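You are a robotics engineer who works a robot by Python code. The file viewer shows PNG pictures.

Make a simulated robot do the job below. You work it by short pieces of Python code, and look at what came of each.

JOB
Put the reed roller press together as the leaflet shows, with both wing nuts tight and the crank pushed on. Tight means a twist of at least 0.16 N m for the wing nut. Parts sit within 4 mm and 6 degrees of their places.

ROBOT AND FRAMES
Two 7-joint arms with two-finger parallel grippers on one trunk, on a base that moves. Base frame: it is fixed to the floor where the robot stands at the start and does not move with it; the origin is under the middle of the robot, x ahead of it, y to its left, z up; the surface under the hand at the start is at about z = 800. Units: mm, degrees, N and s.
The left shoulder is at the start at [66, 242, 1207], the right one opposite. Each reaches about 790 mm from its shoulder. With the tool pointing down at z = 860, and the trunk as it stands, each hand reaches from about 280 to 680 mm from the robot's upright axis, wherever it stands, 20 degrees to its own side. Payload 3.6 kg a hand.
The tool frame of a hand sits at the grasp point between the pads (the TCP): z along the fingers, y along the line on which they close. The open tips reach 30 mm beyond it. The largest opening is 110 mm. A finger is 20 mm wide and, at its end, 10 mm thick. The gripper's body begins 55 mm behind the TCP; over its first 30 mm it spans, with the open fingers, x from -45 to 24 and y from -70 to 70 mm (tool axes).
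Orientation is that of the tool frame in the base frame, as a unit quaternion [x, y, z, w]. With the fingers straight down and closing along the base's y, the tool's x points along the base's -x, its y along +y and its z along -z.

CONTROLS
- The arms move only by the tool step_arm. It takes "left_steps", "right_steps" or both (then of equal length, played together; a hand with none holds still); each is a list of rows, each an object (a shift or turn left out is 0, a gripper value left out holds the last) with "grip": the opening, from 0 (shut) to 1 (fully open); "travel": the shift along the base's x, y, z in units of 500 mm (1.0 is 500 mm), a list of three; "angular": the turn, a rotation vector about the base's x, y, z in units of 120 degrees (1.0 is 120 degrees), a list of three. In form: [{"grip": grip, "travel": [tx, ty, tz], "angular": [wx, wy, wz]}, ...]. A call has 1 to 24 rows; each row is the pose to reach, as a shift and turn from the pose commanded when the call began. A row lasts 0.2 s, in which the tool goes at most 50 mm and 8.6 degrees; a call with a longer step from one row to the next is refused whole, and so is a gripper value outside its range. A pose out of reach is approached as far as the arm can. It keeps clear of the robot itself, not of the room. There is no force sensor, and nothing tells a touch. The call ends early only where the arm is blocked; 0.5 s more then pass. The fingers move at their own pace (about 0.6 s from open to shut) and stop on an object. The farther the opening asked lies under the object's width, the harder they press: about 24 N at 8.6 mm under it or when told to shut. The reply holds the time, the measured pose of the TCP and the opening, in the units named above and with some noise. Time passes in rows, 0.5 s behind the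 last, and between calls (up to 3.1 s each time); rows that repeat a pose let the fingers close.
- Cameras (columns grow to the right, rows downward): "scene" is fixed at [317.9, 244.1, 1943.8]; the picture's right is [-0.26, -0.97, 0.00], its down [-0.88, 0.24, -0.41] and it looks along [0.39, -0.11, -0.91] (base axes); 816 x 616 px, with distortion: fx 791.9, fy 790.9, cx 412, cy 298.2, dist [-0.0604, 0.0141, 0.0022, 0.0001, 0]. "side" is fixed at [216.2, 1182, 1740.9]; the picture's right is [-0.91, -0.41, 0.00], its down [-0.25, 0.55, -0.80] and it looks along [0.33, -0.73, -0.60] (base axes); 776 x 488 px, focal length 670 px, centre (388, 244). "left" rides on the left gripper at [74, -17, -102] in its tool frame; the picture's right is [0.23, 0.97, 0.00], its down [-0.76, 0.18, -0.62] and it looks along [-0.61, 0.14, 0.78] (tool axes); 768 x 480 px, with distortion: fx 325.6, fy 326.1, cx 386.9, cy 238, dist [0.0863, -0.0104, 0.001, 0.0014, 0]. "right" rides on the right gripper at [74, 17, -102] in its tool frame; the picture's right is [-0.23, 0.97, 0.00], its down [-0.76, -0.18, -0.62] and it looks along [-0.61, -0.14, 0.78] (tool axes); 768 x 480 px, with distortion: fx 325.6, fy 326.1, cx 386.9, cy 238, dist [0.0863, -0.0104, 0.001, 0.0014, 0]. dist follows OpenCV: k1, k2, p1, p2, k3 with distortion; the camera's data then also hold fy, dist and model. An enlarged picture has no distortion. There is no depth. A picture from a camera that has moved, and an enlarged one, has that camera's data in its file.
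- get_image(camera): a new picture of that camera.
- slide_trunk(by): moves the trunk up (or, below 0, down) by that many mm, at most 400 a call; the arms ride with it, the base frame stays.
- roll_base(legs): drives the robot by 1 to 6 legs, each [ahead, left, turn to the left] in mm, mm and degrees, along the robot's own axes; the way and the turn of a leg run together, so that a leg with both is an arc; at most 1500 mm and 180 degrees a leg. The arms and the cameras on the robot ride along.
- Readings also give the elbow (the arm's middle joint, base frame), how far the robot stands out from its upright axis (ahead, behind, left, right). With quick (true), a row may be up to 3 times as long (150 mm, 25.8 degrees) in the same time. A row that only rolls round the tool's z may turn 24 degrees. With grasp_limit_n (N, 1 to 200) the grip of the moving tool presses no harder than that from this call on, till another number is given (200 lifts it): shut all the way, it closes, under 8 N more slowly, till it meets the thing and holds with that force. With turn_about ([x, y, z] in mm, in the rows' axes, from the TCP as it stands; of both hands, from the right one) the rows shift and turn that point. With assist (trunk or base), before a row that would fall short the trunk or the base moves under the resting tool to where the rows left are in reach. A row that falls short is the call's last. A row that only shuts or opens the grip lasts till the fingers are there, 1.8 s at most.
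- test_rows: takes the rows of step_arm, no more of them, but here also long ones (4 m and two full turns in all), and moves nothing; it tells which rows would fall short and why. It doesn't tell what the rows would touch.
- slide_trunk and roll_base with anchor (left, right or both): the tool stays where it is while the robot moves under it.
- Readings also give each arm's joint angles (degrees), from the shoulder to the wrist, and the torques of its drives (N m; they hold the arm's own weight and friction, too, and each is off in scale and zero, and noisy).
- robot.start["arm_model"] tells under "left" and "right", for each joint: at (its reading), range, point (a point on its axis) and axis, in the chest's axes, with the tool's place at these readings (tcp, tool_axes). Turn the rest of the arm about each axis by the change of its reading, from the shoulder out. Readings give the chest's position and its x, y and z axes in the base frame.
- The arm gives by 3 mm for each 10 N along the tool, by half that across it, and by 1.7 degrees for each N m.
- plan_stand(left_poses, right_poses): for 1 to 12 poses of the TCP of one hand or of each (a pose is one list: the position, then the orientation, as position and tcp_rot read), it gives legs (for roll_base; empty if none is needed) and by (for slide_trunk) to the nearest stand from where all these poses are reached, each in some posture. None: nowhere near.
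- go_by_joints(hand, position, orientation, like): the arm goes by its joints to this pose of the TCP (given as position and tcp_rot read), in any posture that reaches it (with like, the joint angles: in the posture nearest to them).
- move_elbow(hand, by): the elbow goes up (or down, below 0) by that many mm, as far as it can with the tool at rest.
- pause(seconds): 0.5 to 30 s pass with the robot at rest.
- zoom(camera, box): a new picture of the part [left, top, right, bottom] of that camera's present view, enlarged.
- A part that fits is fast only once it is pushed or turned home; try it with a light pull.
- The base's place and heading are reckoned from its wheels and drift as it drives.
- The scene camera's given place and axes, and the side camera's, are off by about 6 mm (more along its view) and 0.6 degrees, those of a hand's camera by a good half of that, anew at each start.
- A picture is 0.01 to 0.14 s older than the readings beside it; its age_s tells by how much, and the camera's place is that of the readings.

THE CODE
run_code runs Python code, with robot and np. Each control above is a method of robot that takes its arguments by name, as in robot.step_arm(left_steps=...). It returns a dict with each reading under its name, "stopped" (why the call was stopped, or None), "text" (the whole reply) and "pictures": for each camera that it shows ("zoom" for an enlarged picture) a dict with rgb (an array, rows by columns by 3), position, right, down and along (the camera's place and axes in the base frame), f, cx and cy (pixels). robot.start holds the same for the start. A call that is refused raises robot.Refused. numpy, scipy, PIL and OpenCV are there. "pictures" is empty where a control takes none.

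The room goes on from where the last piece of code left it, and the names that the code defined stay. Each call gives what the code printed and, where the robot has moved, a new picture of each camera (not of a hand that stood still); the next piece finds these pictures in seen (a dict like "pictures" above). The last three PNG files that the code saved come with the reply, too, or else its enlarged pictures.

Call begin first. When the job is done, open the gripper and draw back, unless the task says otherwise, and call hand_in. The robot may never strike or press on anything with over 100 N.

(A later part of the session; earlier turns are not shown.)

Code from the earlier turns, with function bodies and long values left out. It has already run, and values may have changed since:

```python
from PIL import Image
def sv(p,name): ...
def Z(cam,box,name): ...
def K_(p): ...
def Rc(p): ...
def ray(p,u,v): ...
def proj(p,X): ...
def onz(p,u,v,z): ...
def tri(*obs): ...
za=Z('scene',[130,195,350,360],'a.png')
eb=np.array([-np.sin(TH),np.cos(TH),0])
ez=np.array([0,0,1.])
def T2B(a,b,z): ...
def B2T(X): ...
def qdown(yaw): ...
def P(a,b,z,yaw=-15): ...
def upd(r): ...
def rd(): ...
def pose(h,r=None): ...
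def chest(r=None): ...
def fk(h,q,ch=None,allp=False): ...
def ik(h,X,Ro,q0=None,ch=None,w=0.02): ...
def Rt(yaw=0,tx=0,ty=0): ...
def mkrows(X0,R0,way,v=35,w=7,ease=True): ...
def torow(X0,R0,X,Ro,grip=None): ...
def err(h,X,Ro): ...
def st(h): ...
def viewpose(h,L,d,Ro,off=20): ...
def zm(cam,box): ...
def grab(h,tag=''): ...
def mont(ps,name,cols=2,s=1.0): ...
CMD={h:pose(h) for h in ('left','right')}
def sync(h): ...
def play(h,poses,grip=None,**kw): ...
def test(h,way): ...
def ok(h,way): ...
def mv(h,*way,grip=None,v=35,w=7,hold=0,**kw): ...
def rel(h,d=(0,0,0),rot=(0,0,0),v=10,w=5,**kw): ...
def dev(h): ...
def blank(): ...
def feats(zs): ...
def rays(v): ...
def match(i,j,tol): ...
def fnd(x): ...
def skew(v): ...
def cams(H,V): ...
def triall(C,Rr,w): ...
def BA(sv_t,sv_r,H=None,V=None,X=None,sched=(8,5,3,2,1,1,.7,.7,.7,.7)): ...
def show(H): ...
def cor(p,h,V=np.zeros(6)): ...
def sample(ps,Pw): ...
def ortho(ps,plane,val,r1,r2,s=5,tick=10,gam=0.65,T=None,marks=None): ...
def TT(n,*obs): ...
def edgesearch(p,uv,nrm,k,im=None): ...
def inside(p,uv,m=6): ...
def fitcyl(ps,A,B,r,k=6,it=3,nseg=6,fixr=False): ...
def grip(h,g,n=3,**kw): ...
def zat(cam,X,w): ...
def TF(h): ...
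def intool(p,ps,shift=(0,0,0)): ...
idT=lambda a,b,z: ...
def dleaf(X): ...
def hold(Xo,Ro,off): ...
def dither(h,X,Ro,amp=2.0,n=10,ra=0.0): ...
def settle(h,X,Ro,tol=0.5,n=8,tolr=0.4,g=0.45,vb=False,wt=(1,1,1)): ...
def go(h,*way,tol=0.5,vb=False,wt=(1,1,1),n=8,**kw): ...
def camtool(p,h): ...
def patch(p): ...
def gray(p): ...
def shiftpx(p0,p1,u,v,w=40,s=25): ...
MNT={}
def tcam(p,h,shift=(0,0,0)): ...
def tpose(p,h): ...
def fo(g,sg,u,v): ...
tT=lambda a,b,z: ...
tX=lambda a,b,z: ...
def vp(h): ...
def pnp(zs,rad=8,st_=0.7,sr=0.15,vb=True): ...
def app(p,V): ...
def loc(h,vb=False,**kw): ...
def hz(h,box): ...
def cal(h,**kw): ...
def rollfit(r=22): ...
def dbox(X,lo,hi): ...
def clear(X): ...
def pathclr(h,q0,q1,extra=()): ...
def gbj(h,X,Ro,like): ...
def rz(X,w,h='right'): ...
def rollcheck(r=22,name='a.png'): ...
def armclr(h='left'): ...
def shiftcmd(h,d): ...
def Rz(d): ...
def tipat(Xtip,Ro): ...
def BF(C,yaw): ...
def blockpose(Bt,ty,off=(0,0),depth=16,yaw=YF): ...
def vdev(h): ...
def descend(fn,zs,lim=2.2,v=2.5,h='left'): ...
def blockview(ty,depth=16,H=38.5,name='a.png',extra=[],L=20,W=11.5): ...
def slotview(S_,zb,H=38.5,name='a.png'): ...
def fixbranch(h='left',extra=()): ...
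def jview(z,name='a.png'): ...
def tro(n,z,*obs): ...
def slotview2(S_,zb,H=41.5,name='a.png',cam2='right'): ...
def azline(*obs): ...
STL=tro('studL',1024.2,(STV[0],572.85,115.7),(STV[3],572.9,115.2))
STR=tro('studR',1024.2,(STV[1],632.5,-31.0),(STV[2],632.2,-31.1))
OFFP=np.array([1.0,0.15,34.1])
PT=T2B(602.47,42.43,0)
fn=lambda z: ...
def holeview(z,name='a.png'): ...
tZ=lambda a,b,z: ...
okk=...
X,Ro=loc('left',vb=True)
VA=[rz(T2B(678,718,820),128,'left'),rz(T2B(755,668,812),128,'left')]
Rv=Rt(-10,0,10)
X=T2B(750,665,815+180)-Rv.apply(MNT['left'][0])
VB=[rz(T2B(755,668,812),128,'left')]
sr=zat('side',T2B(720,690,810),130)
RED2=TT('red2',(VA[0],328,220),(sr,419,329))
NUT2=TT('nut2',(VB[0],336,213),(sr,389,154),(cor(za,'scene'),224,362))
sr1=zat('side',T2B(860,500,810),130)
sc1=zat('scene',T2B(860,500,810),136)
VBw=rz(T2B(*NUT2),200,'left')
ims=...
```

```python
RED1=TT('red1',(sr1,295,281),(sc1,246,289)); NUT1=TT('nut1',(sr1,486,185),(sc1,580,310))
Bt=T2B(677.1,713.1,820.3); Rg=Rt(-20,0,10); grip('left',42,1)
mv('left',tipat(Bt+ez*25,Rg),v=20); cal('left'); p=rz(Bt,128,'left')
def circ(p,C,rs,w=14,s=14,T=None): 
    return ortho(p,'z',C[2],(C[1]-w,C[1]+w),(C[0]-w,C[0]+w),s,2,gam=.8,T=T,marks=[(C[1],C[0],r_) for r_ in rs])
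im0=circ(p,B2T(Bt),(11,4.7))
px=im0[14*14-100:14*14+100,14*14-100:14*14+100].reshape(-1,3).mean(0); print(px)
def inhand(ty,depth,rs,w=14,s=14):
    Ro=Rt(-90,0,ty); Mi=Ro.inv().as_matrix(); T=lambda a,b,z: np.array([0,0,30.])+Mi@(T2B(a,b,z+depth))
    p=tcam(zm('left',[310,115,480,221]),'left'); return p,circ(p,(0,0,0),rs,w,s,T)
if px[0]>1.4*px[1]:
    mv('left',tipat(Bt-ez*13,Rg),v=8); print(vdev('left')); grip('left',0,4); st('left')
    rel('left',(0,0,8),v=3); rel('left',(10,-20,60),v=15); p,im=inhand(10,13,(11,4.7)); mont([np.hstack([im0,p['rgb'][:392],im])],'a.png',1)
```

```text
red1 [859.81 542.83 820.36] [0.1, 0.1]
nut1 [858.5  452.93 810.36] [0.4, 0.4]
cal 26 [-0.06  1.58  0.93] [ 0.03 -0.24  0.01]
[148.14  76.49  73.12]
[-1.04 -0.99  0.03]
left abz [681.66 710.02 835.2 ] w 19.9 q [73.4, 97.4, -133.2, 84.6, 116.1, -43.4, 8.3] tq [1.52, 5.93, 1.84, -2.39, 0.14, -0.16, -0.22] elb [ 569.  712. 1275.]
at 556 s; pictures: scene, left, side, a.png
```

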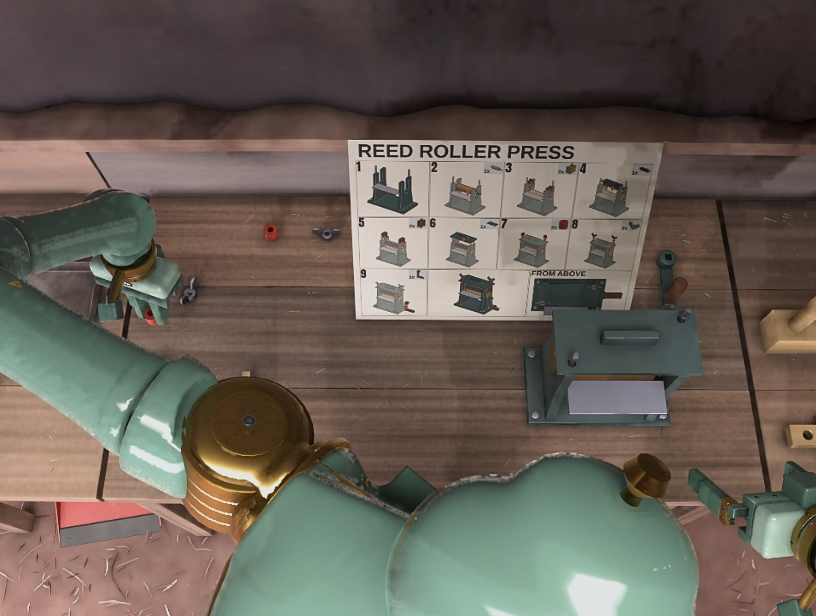

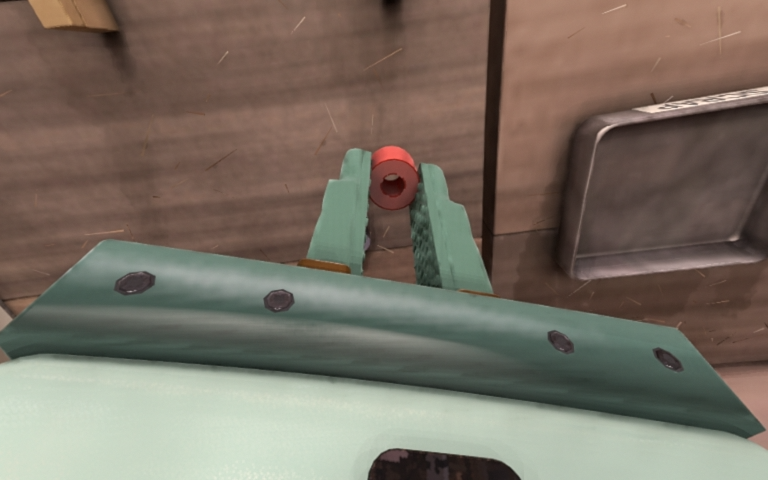

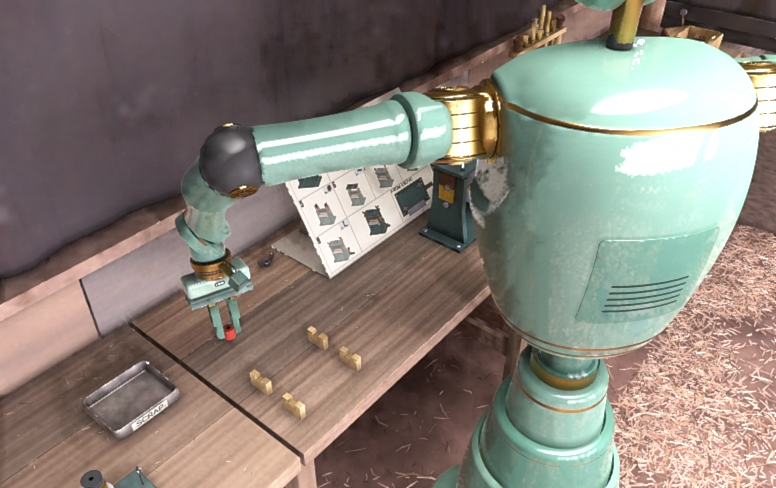

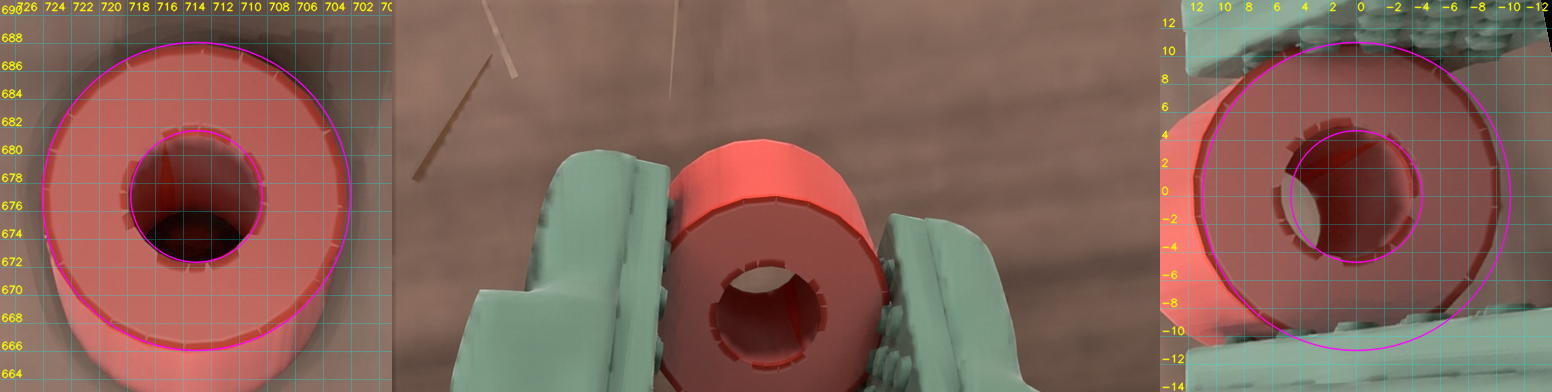

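```python
OB=(0.65,0.3); PL=T2B(STL[0],STL[1],0); PR=T2B(STR[0],STR[1],0)
mv('left',(T2B(740,580,1030),Rt(-40,0,5)),v=25); st('left'); fixbranch()
fn=lambda z: blockpose(PL+ez*z,10,OB,13,yaw=-20)
mv('left',(T2B(715,400,1090),Rt(-40,0,5)),(T2B(620,220,1110),Rt(-25,0,10)),fn(1080),v=28); st('left')
def approach(fn,zs,h='left'):
    for z in zs[:-1]:
        mv(h,fn(z),v=6,hold=1); cal(h)
    mv(h,fn(zs[-1]),v=3,hold=1); X,Ro=loc(h,vb=True); e=B2T(X-CMD[h][0]); print('err',e,B2T(np.degrees((Ro*CMD[h][1].inv()).as_rotvec()))); return e
e=approach(fn,[1062,1054,1049])
p=rz(PL+ez*1035,128,'left'); s_=zat('scene',PL+ez*1035,136)
mont([np.hstack([p['rgb'][:392],circ(p,(STL[0],STL[1],1049),(11,4.7)),circ(s_,(STL[0],STL[1],1049),(11,4.7))])],'a.png',1)
```

```text
left abz [ 741.23  578.87 1028.8 ] w 19.9 q [73.9, 107.8, -90.2, 110.5, 115.6, -89.3, 28.6] tq [3.73, 4.31, 5.17, -1.3, 0.18, 0.0, -0.29] elb [ 533.  733. 1317.]
[73.9, 107.8, -90.2, 110.5, 115.6, -89.3, 28.6] [  96.  109. -106.  111.  115.  -99.   32.] 0.0 (116, array([2., 5.]))
None (array([0.58, 0.14, 0.7 ]), array([-0.09,  0.18,  0.03]))
left abz [ 580.    113.07 1098.2 ] w 19.9 q [93.6, 31.3, -90.2, 104.7, 134.2, -108.3, 127.2] tq [16.61, 0.08, 5.89, -0.94, 0.35, 0.12, -0.17] elb [ 693.  378. 1288.]
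cal 270 [-0.21  1.02 -0.36] [-0.02  0.1  -0.21]
cal 254 [-0.62  0.22  0.47] [0.04 0.05 0.3 ]
loc left 261 [-0.05  0.34 -0.13] [ 0.02 -0.04 -0.08]
err [-0.23 -0.97 -0.95] [ 0.06 -0.29 -0.22]
at 569 s; pictures: scene, left, side, a.png
```

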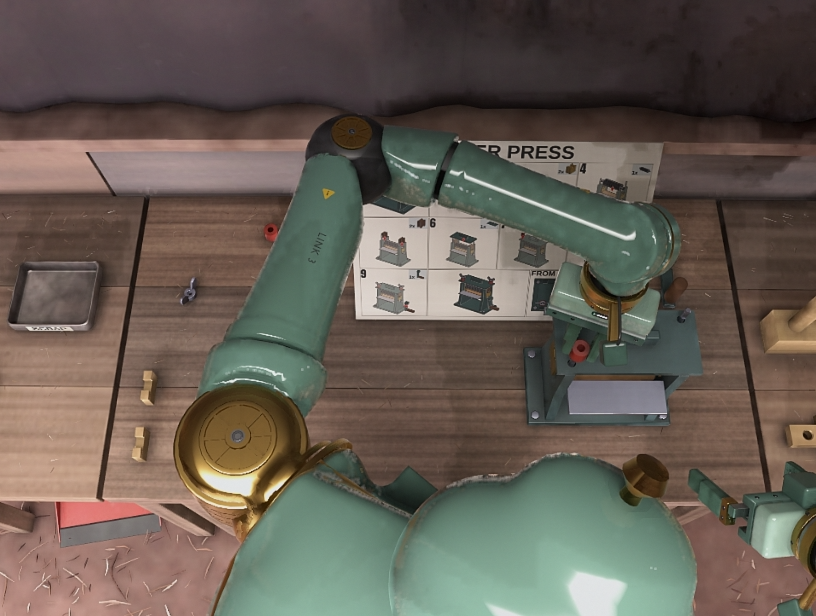

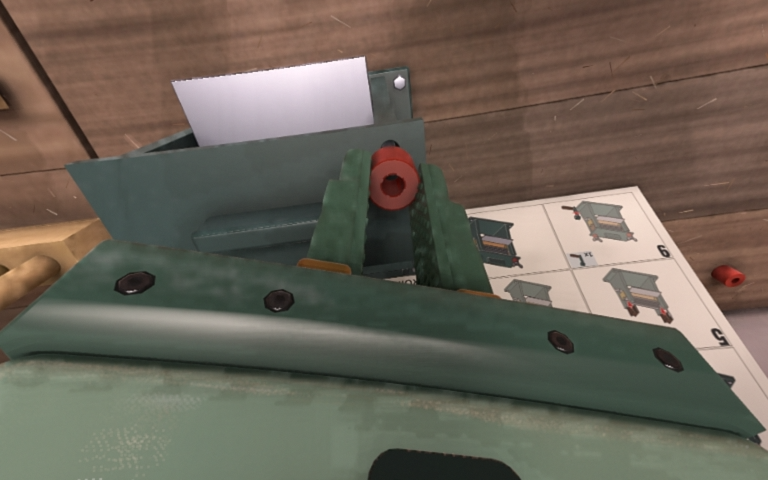

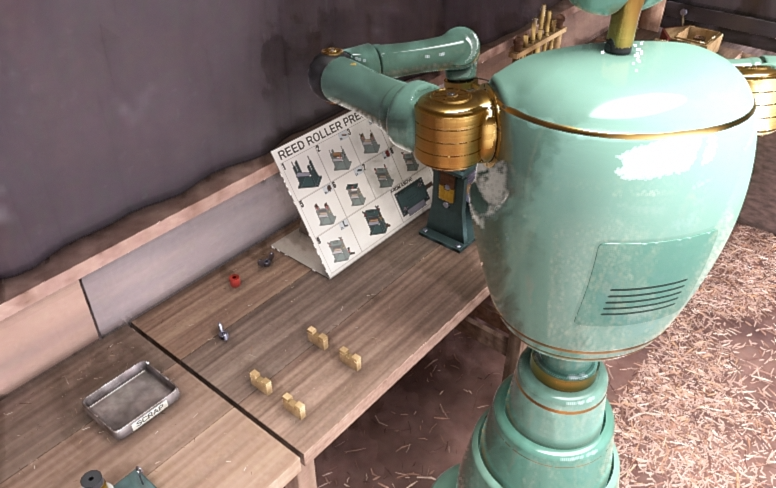

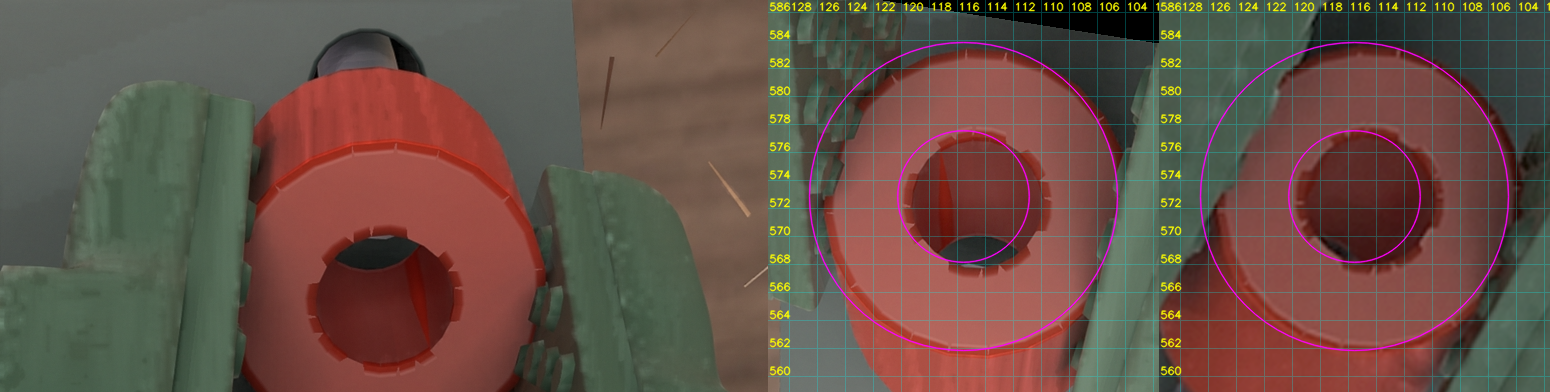

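```python
shiftcmd('left',(-0.1,-0.8,-0.6))
okk=descend(fn,[1045,1041,1036,1028,1020],v=2.5)
if okk: okk=descend(fn,[1017,1015,1013.5])
X,Ro=loc('left',vb=True); print('top',B2T(X+Ro.apply([0,0,30]))+[0,0,13])
mont([zat('scene',PL+ez*1010,136),rz(PL+ez*1010,160,'left')],'a.png',2)
```

```text
1045 [ 0.58  0.69 -0.13] [ 0.48 -0.19  0.46] [15.36, 0.32, 6.03, -0.07, 0.26, 0.15, -0.22]
1041 [ 2.04  2.16 -0.24] [ 1.17  0.72 -0.84] [15.7, -0.31, 5.97, -0.54, 0.17, 0.02, -0.21]
OFF [ 3.02 -0.03  0.46] [ 0.06 -0.36 -0.18]
1036 [ 1.19  0.62 -0.17] [ 3.02 -0.03  0.46] [15.76, -0.37, 6.03, -0.68, 0.28, 0.14, -0.21]
1028 [-0.52 -0.09  1.53] [ 1.35 -0.37  0.46] [15.65, 0.61, 6.04, -0.03, 0.25, 0.18, -0.26]
1020 [-0.3   0.27  0.36] [ 0.99 -0.16 -0.74] [15.61, 0.45, 6.08, -0.03, 0.22, 0.1, -0.25]
1017 [ 0.6  -0.49 -0.11] [ 1.68 -0.8   0.46] [16.66, -0.47, 6.03, -0.36, 0.37, 0.04, -0.26]
1015 [0.68 0.02 1.7 ] [ 1.66 -1.12  2.16] [14.89, -0.83, 5.24, 0.58, 0.42, 0.34, -0.24]
OFF [ 1.56 -1.14  3.56] [-0.06 -0.47 -0.17]
1013.5 [ 0.65 -0.03  3.13] [ 1.56 -1.14  3.56] [14.16, -1.11, 4.39, -0.21, 0.4, 0.33, -0.16]
HELD UP
loc left 209 [-0.5  -0.26  0.25] [-0.05  0.01  0.01]
top [ 574.23  114.54 1016.26]
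at 577 s; pictures: scene, left, side, a.png
```

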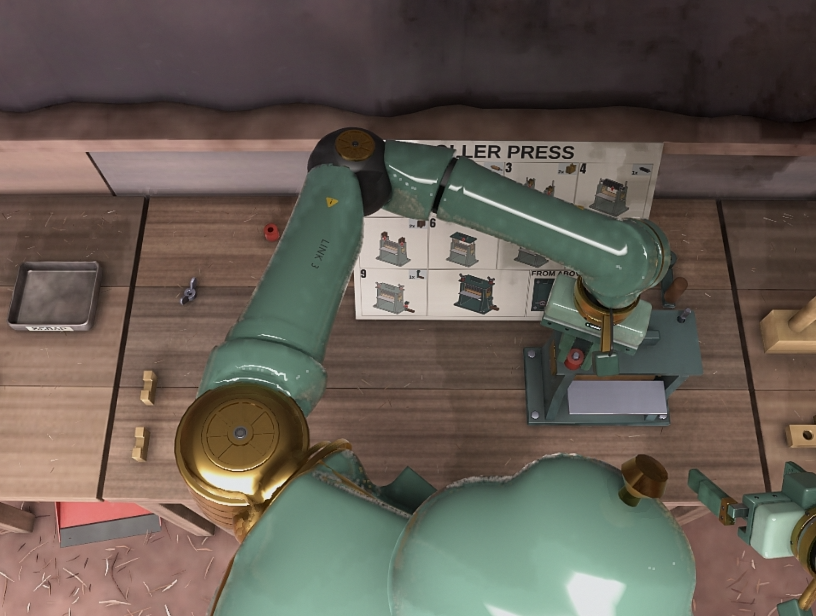

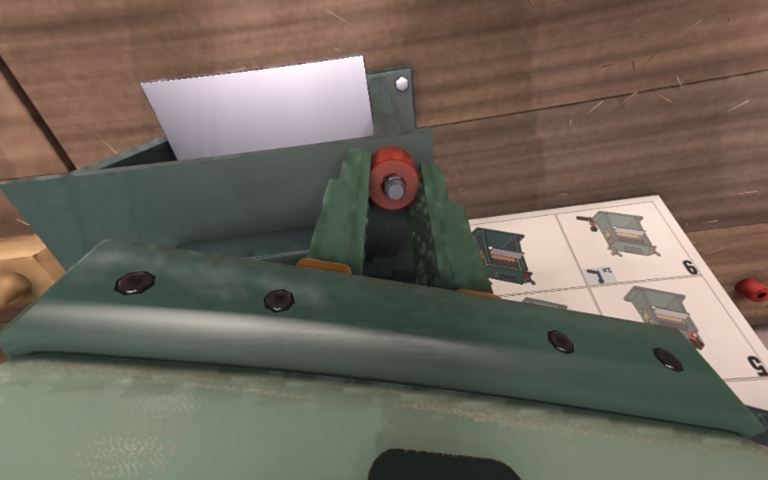

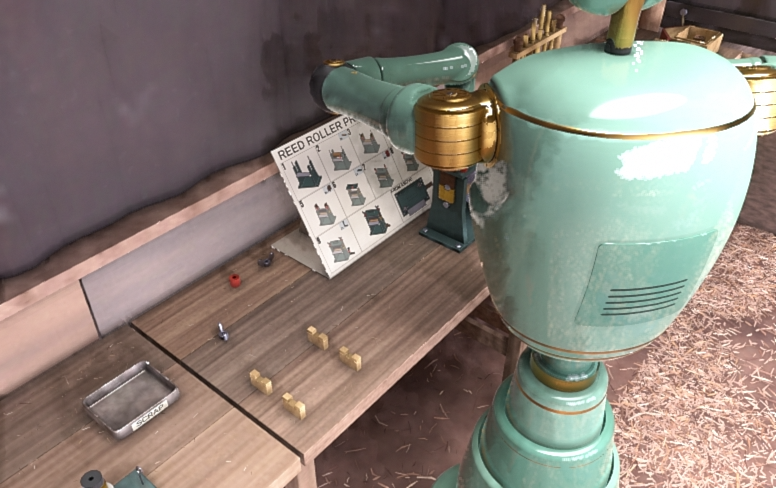

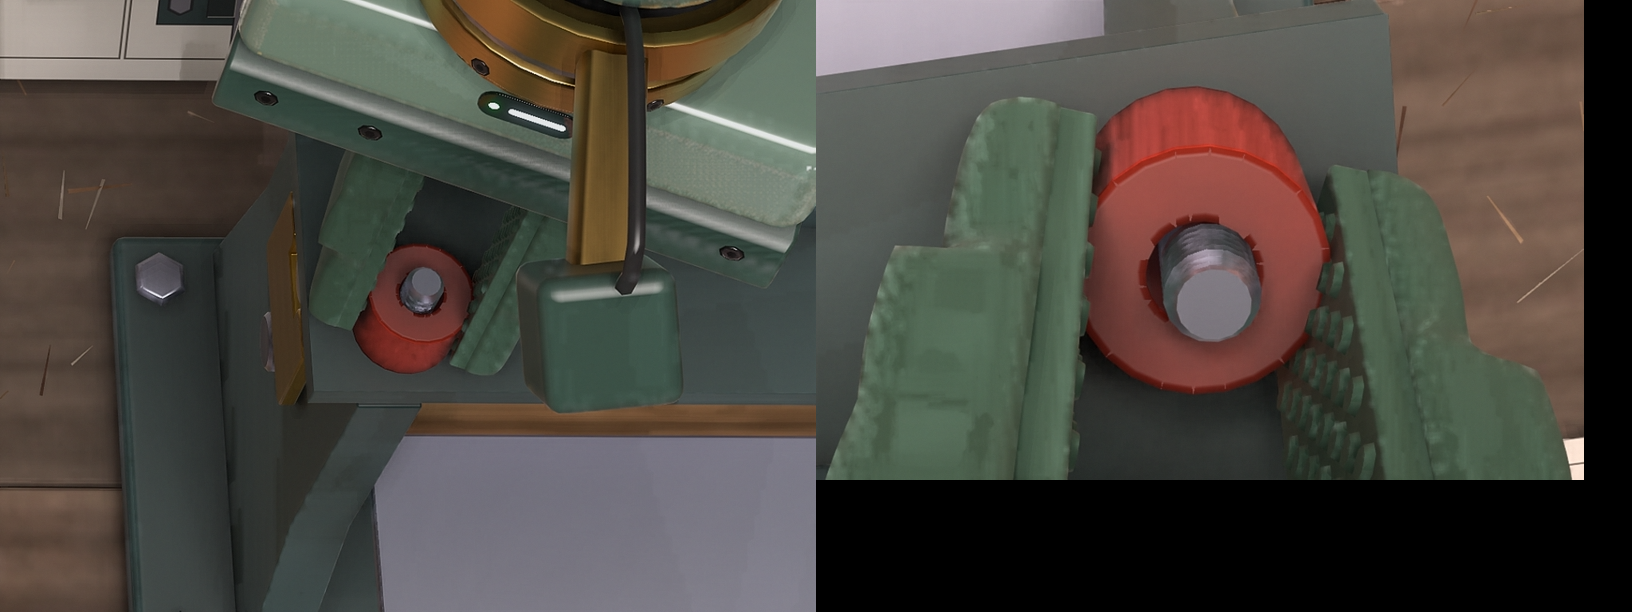

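```python
mv('left',fn(1016.3),v=3); grip('left',32,3); mv('left',fn(1085),v=15)
st('left')
import inspect
```

```text
left abz [ 579.21  112.13 1103.  ] w 31.8 q [93.7, 31.0, -90.1, 104.3, 134.5, -108.9, 127.5] tq [15.73, 0.15, 6.08, -1.27, 0.35, 0.05, -0.26] elb [ 694.  378. 1289.]
at 580 s; pictures: scene, left, side
```

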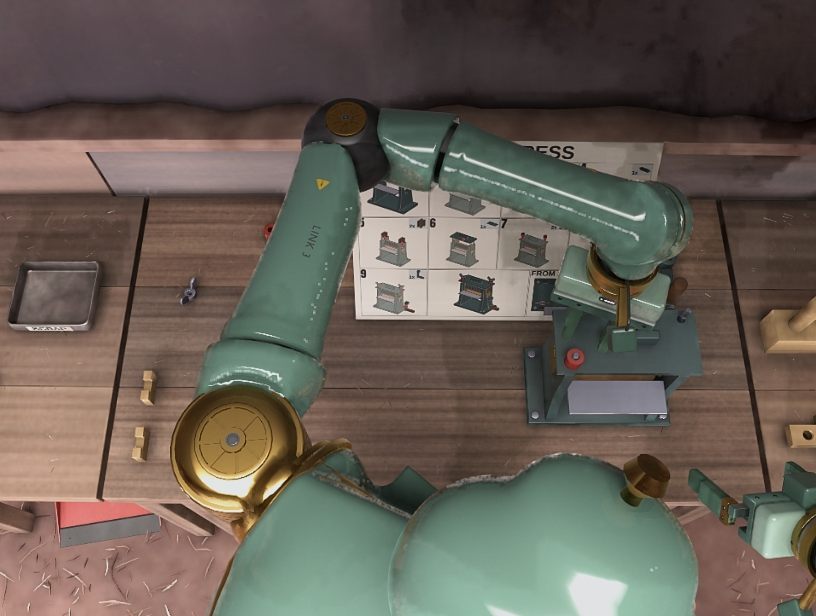

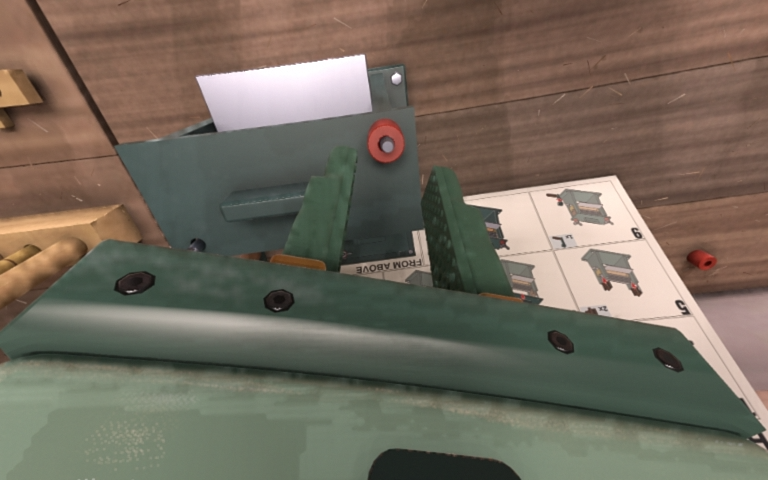

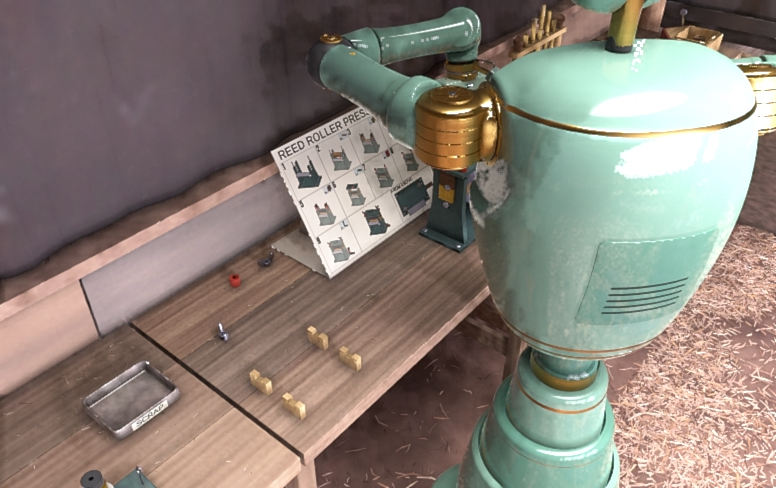

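```python
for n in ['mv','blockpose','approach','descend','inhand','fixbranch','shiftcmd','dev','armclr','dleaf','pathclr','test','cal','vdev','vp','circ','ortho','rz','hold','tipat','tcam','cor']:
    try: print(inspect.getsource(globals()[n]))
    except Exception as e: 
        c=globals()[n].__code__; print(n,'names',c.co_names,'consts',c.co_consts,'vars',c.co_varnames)
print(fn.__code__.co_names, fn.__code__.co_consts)
X,Ro=blockpose(T2B(859.8,542.8,820.4),-20,depth=13,yaw=0); print(B2T(X),Ro)
print(CMD['left'])
```

```text
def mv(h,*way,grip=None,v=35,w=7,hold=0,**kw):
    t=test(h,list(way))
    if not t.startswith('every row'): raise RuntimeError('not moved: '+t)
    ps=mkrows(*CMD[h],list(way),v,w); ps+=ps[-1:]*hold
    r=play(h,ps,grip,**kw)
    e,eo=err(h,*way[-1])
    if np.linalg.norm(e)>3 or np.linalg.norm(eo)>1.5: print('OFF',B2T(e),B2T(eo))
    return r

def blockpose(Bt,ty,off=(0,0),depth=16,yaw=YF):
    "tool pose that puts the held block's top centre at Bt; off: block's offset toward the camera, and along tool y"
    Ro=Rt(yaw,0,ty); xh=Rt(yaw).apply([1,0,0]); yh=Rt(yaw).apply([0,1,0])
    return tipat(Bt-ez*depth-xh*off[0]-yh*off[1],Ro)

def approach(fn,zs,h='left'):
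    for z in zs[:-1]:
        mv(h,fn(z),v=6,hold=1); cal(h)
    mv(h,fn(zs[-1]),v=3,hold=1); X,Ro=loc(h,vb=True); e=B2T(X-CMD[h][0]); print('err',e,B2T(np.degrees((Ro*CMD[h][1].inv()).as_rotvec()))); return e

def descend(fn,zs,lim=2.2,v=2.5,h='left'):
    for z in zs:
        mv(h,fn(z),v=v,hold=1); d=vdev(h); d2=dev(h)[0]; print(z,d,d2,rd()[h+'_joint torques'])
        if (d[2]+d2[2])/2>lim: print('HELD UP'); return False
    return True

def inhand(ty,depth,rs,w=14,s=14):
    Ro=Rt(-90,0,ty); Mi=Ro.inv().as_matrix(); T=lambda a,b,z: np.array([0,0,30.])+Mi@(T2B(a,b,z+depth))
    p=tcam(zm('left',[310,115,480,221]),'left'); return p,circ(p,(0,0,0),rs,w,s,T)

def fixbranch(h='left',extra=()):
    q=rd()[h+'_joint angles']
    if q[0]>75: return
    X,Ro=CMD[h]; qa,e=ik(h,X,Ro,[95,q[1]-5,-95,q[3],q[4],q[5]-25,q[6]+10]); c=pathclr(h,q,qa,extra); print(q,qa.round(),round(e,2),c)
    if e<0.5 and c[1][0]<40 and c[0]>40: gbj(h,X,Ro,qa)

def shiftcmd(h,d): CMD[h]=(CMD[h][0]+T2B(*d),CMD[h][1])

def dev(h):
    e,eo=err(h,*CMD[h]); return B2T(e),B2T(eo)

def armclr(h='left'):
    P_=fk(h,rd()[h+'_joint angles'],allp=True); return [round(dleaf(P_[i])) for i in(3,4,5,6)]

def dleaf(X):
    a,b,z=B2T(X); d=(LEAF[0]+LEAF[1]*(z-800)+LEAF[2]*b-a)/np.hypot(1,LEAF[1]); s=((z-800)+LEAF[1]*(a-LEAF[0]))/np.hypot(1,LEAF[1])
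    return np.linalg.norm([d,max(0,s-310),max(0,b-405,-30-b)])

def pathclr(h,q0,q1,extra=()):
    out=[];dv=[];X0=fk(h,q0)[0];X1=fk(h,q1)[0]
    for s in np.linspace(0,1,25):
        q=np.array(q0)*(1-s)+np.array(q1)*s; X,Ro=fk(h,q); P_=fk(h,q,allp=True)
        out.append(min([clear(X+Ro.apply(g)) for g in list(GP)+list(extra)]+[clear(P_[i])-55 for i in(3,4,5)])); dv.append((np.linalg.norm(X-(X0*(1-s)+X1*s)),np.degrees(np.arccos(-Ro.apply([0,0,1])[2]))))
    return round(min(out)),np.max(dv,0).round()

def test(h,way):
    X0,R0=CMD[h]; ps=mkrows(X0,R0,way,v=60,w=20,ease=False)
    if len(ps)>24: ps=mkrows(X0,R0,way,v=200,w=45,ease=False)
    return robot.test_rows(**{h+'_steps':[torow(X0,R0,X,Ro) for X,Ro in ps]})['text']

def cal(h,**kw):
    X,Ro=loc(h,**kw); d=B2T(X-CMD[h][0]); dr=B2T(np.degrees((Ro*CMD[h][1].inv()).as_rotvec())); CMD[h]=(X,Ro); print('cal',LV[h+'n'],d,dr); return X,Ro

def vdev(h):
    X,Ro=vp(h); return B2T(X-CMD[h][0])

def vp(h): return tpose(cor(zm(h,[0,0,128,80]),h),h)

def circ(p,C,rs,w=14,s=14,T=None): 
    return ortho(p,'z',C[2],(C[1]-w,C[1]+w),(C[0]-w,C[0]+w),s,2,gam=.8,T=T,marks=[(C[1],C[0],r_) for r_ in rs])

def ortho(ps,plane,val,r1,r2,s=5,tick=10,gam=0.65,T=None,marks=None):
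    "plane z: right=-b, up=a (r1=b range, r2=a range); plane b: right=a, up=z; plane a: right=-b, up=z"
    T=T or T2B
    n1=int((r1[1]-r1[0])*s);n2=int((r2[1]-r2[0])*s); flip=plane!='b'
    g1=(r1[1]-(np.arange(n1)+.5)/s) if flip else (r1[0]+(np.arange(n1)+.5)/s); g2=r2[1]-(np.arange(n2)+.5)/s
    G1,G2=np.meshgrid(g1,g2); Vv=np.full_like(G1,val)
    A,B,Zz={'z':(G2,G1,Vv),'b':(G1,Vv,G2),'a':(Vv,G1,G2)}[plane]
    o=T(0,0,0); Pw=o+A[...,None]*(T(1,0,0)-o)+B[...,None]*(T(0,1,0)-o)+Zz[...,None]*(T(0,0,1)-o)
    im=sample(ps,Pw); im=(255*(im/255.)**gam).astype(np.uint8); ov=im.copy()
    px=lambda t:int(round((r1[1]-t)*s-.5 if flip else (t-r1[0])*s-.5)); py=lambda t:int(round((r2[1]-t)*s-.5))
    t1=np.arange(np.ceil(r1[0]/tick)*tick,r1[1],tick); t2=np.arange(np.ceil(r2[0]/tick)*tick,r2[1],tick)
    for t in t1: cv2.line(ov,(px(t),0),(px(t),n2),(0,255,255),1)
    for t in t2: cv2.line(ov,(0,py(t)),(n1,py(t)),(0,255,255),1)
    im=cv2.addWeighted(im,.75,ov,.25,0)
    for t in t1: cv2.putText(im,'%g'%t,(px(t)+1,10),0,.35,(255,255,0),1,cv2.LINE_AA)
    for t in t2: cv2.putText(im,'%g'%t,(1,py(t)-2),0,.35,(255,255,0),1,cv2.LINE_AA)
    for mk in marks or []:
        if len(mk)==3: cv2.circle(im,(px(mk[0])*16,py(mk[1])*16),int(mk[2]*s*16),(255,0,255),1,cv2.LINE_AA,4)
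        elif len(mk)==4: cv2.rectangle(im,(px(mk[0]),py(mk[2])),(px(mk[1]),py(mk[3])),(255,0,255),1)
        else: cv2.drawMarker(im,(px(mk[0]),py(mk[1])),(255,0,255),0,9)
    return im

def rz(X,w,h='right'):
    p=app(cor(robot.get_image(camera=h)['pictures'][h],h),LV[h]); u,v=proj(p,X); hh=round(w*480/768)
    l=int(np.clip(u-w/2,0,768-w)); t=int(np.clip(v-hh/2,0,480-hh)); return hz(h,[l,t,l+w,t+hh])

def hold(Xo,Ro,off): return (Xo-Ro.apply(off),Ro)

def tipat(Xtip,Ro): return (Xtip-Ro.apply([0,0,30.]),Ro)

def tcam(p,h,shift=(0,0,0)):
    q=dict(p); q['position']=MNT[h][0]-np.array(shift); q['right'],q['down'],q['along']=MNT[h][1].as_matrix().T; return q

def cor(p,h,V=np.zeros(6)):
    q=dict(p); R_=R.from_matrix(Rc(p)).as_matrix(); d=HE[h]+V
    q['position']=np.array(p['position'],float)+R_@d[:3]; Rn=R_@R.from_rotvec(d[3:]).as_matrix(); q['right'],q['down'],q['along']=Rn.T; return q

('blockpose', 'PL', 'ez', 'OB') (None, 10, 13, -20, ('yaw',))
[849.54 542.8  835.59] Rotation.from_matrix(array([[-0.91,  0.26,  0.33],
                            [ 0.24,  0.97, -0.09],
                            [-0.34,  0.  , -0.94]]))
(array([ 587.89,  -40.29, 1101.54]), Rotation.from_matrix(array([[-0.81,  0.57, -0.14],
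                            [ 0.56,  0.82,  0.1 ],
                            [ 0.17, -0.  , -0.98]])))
at 580 s; pictures: none, as the robot has not moved
```

```python
print(OB)
RED1=T2B(859.8,542.8,820.4)
mv('left',(T2B(630,220,1110),Rt(-15,0,0)),(T2B(715,400,1090),Rt(-10,0,-5)),(T2B(740,560,1020),Rt(0,0,-15)),v=45)
st('left')
Xg,Rg=blockpose(RED1,-20,depth=13,yaw=0)
back=-Rg.apply([0,0,1])
mv('left',(Xg+back*70,Rg),v=30,hold=1); grip('left',44,2); st('left'); print(armclr())
cal('left')
p=rz(RED1,140,'left'); 
Image.fromarray(circ(p,(859.8,542.8,820.4),(4.7,11),w=20,s=12)).save('a.png'); sv(p,'b.png')
```

```text
(0.65, 0.3)
left abz [ 741.96  558.77 1021.1 ] w 31.8 q [89.4, 115.3, -105.5, 124.2, 88.4, -75.0, 75.4] tq [1.01, 0.56, 5.08, -0.46, -0.08, 0.06, -0.21] elb [ 493.  752. 1295.]
OFF [ 3.36 -1.92  0.33] [ 0.02 -0.21 -0.17]
left abz [828.08 542.61 901.3 ] w 43.4 q [83.2, 91.9, -120.3, 98.8, 69.6, -44.6, 78.6] tq [5.22, 2.49, 4.48, -1.4, -0.04, 0.15, -0.24] elb [ 596.  684. 1271.]
[438, 350, 167, 147]
cal 52 [ 1.89 -0.72  0.61] [ 0.06 -0.28 -0.05]
at 588 s; pictures: scene, left, side, a.png, b.png
```

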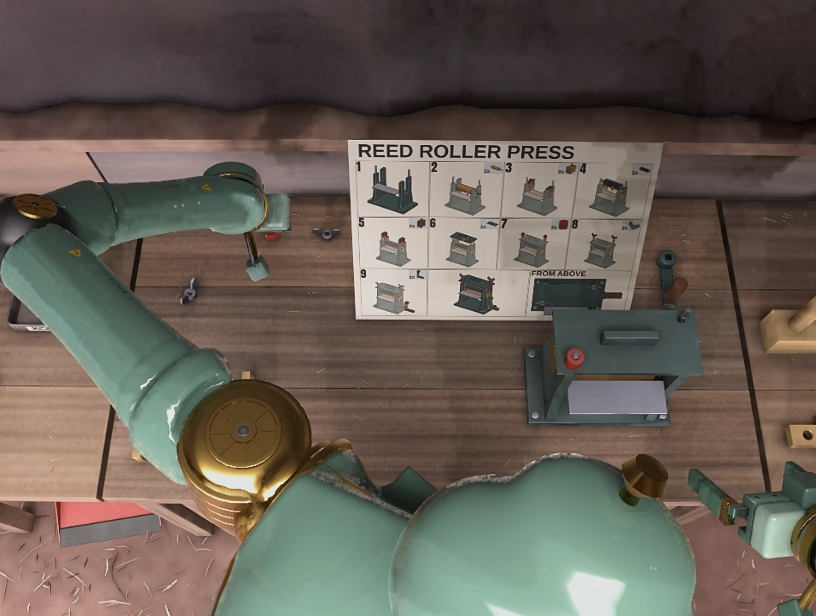

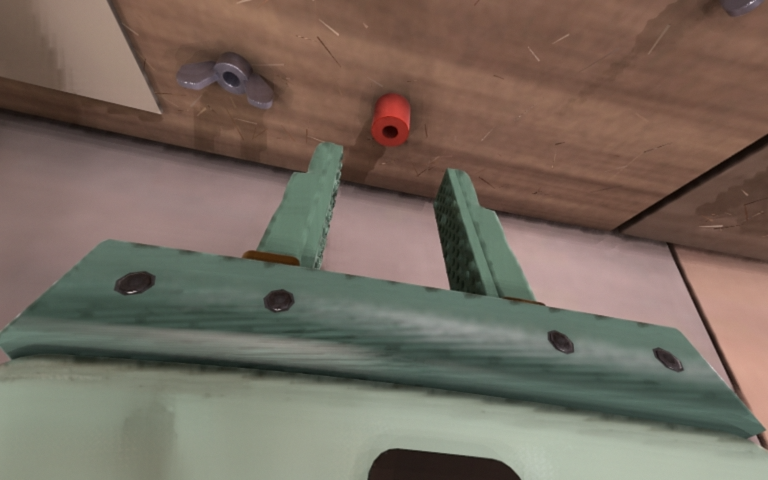

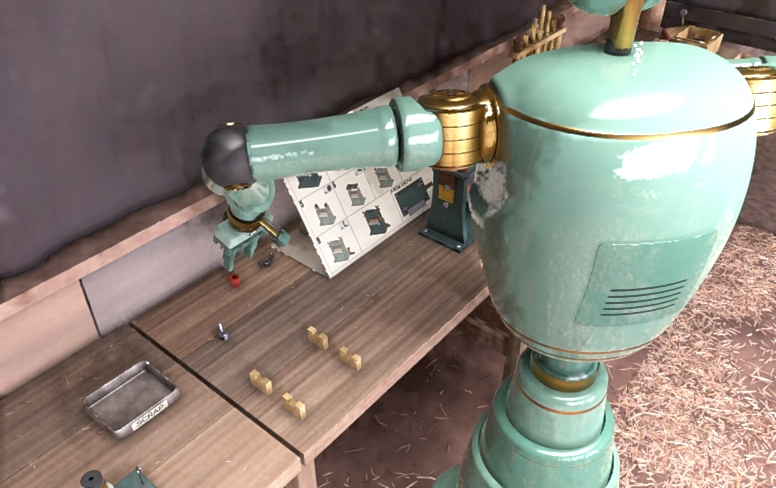

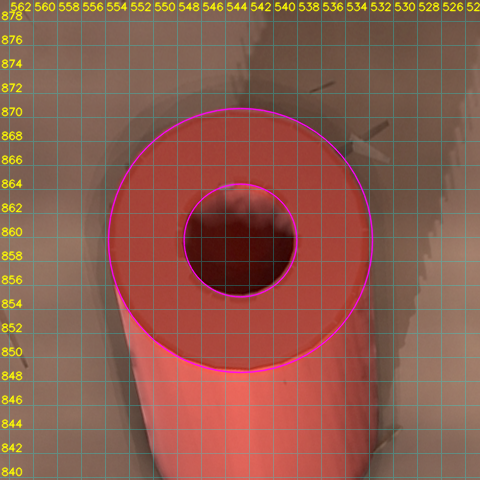

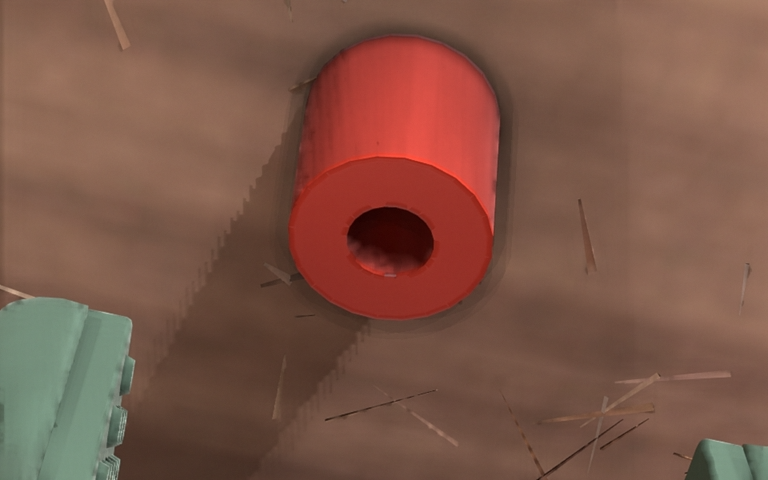

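```python
NP1=[rz(T2B(858.5,452.9,812),140,'left')]
mv('left',(Xg+back*25,Rg),v=12,hold=1); cal('left'); NP1.append(rz(T2B(858.5,452.9,812),160,'left'))
mv('left',(Xg,Rg),v=6,hold=1); X,Ro=loc('left'); print(B2T(X-Xg))
p,im=inhand(-20,13,(4.7,11)); Image.fromarray(im).save('a.png')
mont(NP1,'b.png')
```

```text
cal 26 [-0.38 -0.19 -0.19] [ 0.03  0.38 -0.  ]
[-1.14 -0.15  0.67]
at 591 s; pictures: scene, left, side, a.png, b.png
```

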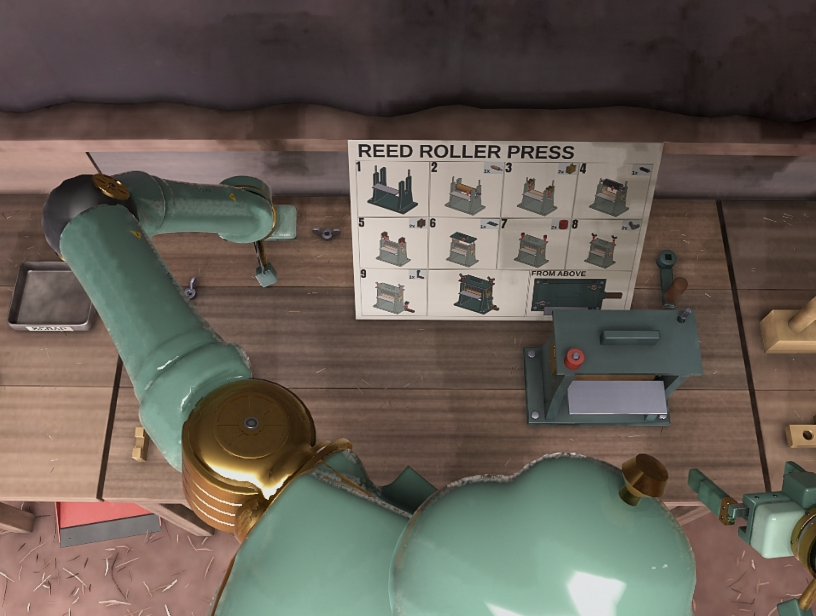

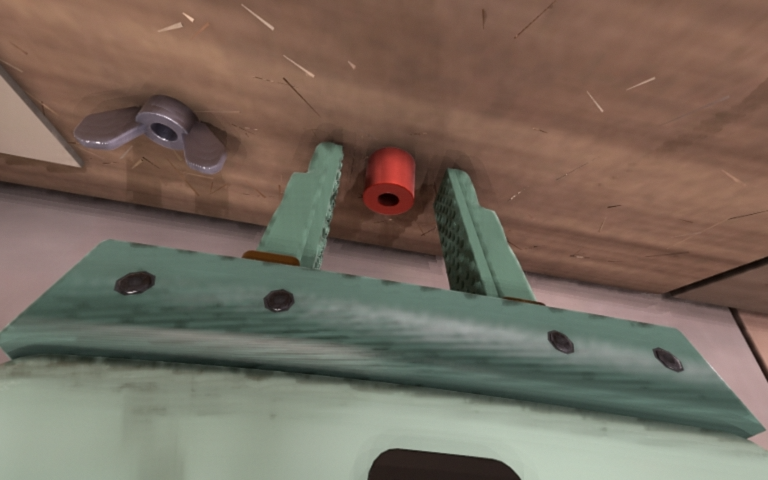

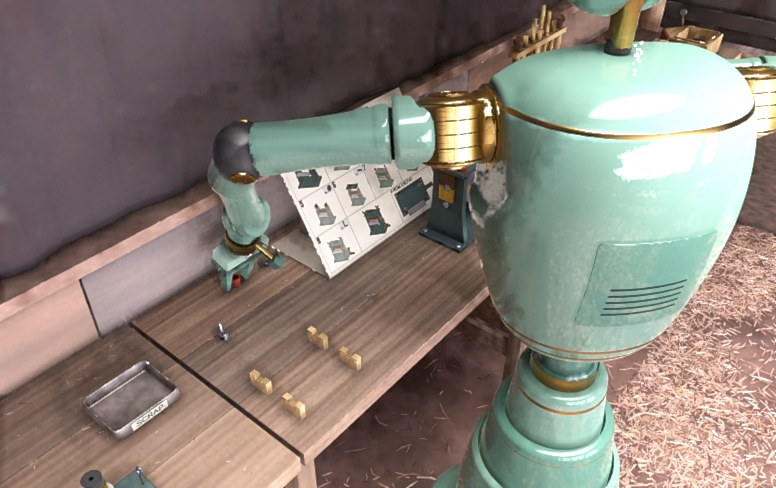

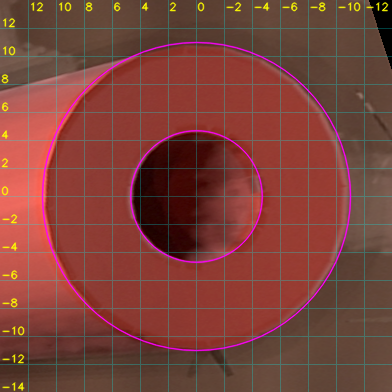

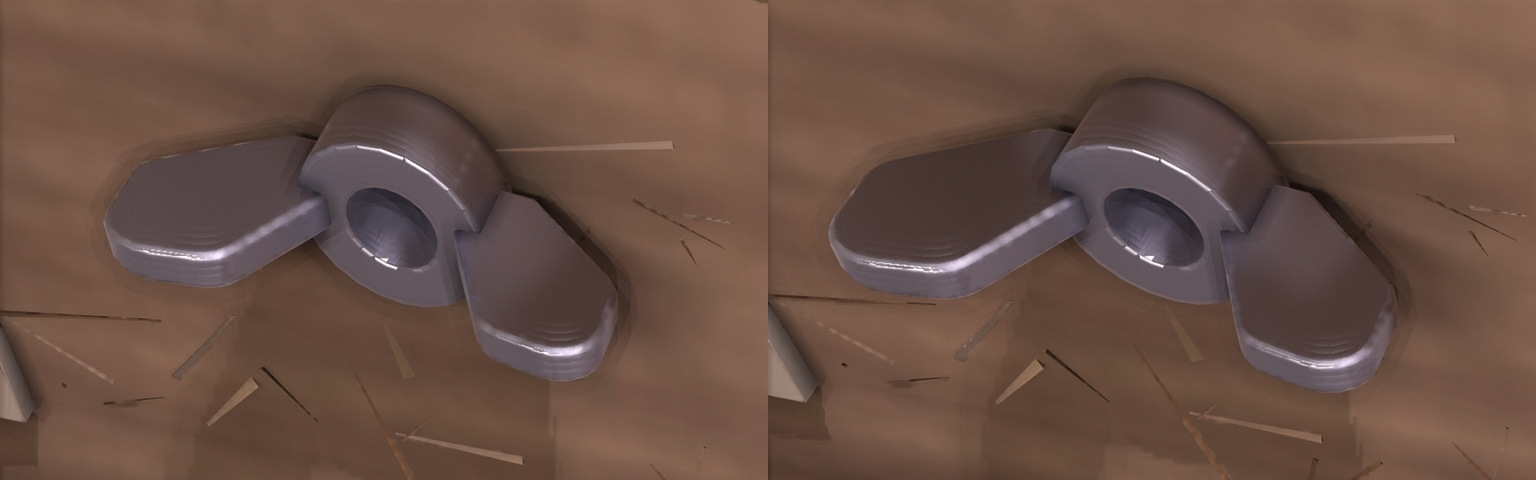

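```python
NP1.append(rz(T2B(858.5,452.9,812),220,'left'))
grip('left',24,2); grip('left',8,4); st('left')
p,im1=inhand(-20,12.4,(4.7,11))
mv('left',(Xg+ez*15,Rg),v=6); mv('left',(Xg+ez*20+back*50,Rg),v=20,hold=1); st('left')
p,im2=inhand(-20,12.4,(4.7,11)); Image.fromarray(np.hstack([im1,im2])).save('a.png'); sv(p,'b.png')
```

```text
left abz [848.75 540.8  835.5 ] w 19.6 q [74.1, 79.2, -123.8, 83.2, 67.1, -29.5, 79.7] tq [7.73, 5.52, 3.19, -2.05, 0.04, 0.02, -0.22] elb [ 634.  643. 1244.]
left abz [832.33 543.75 903.8 ] w 19.6 q [80.7, 91.6, -117.4, 97.8, 71.1, -44.7, 77.2] tq [6.51, 2.76, 4.68, -1.48, -0.03, 0.05, -0.21] elb [ 597.  683. 1270.]
at 596 s; pictures: scene, left, side, a.png, b.png
```

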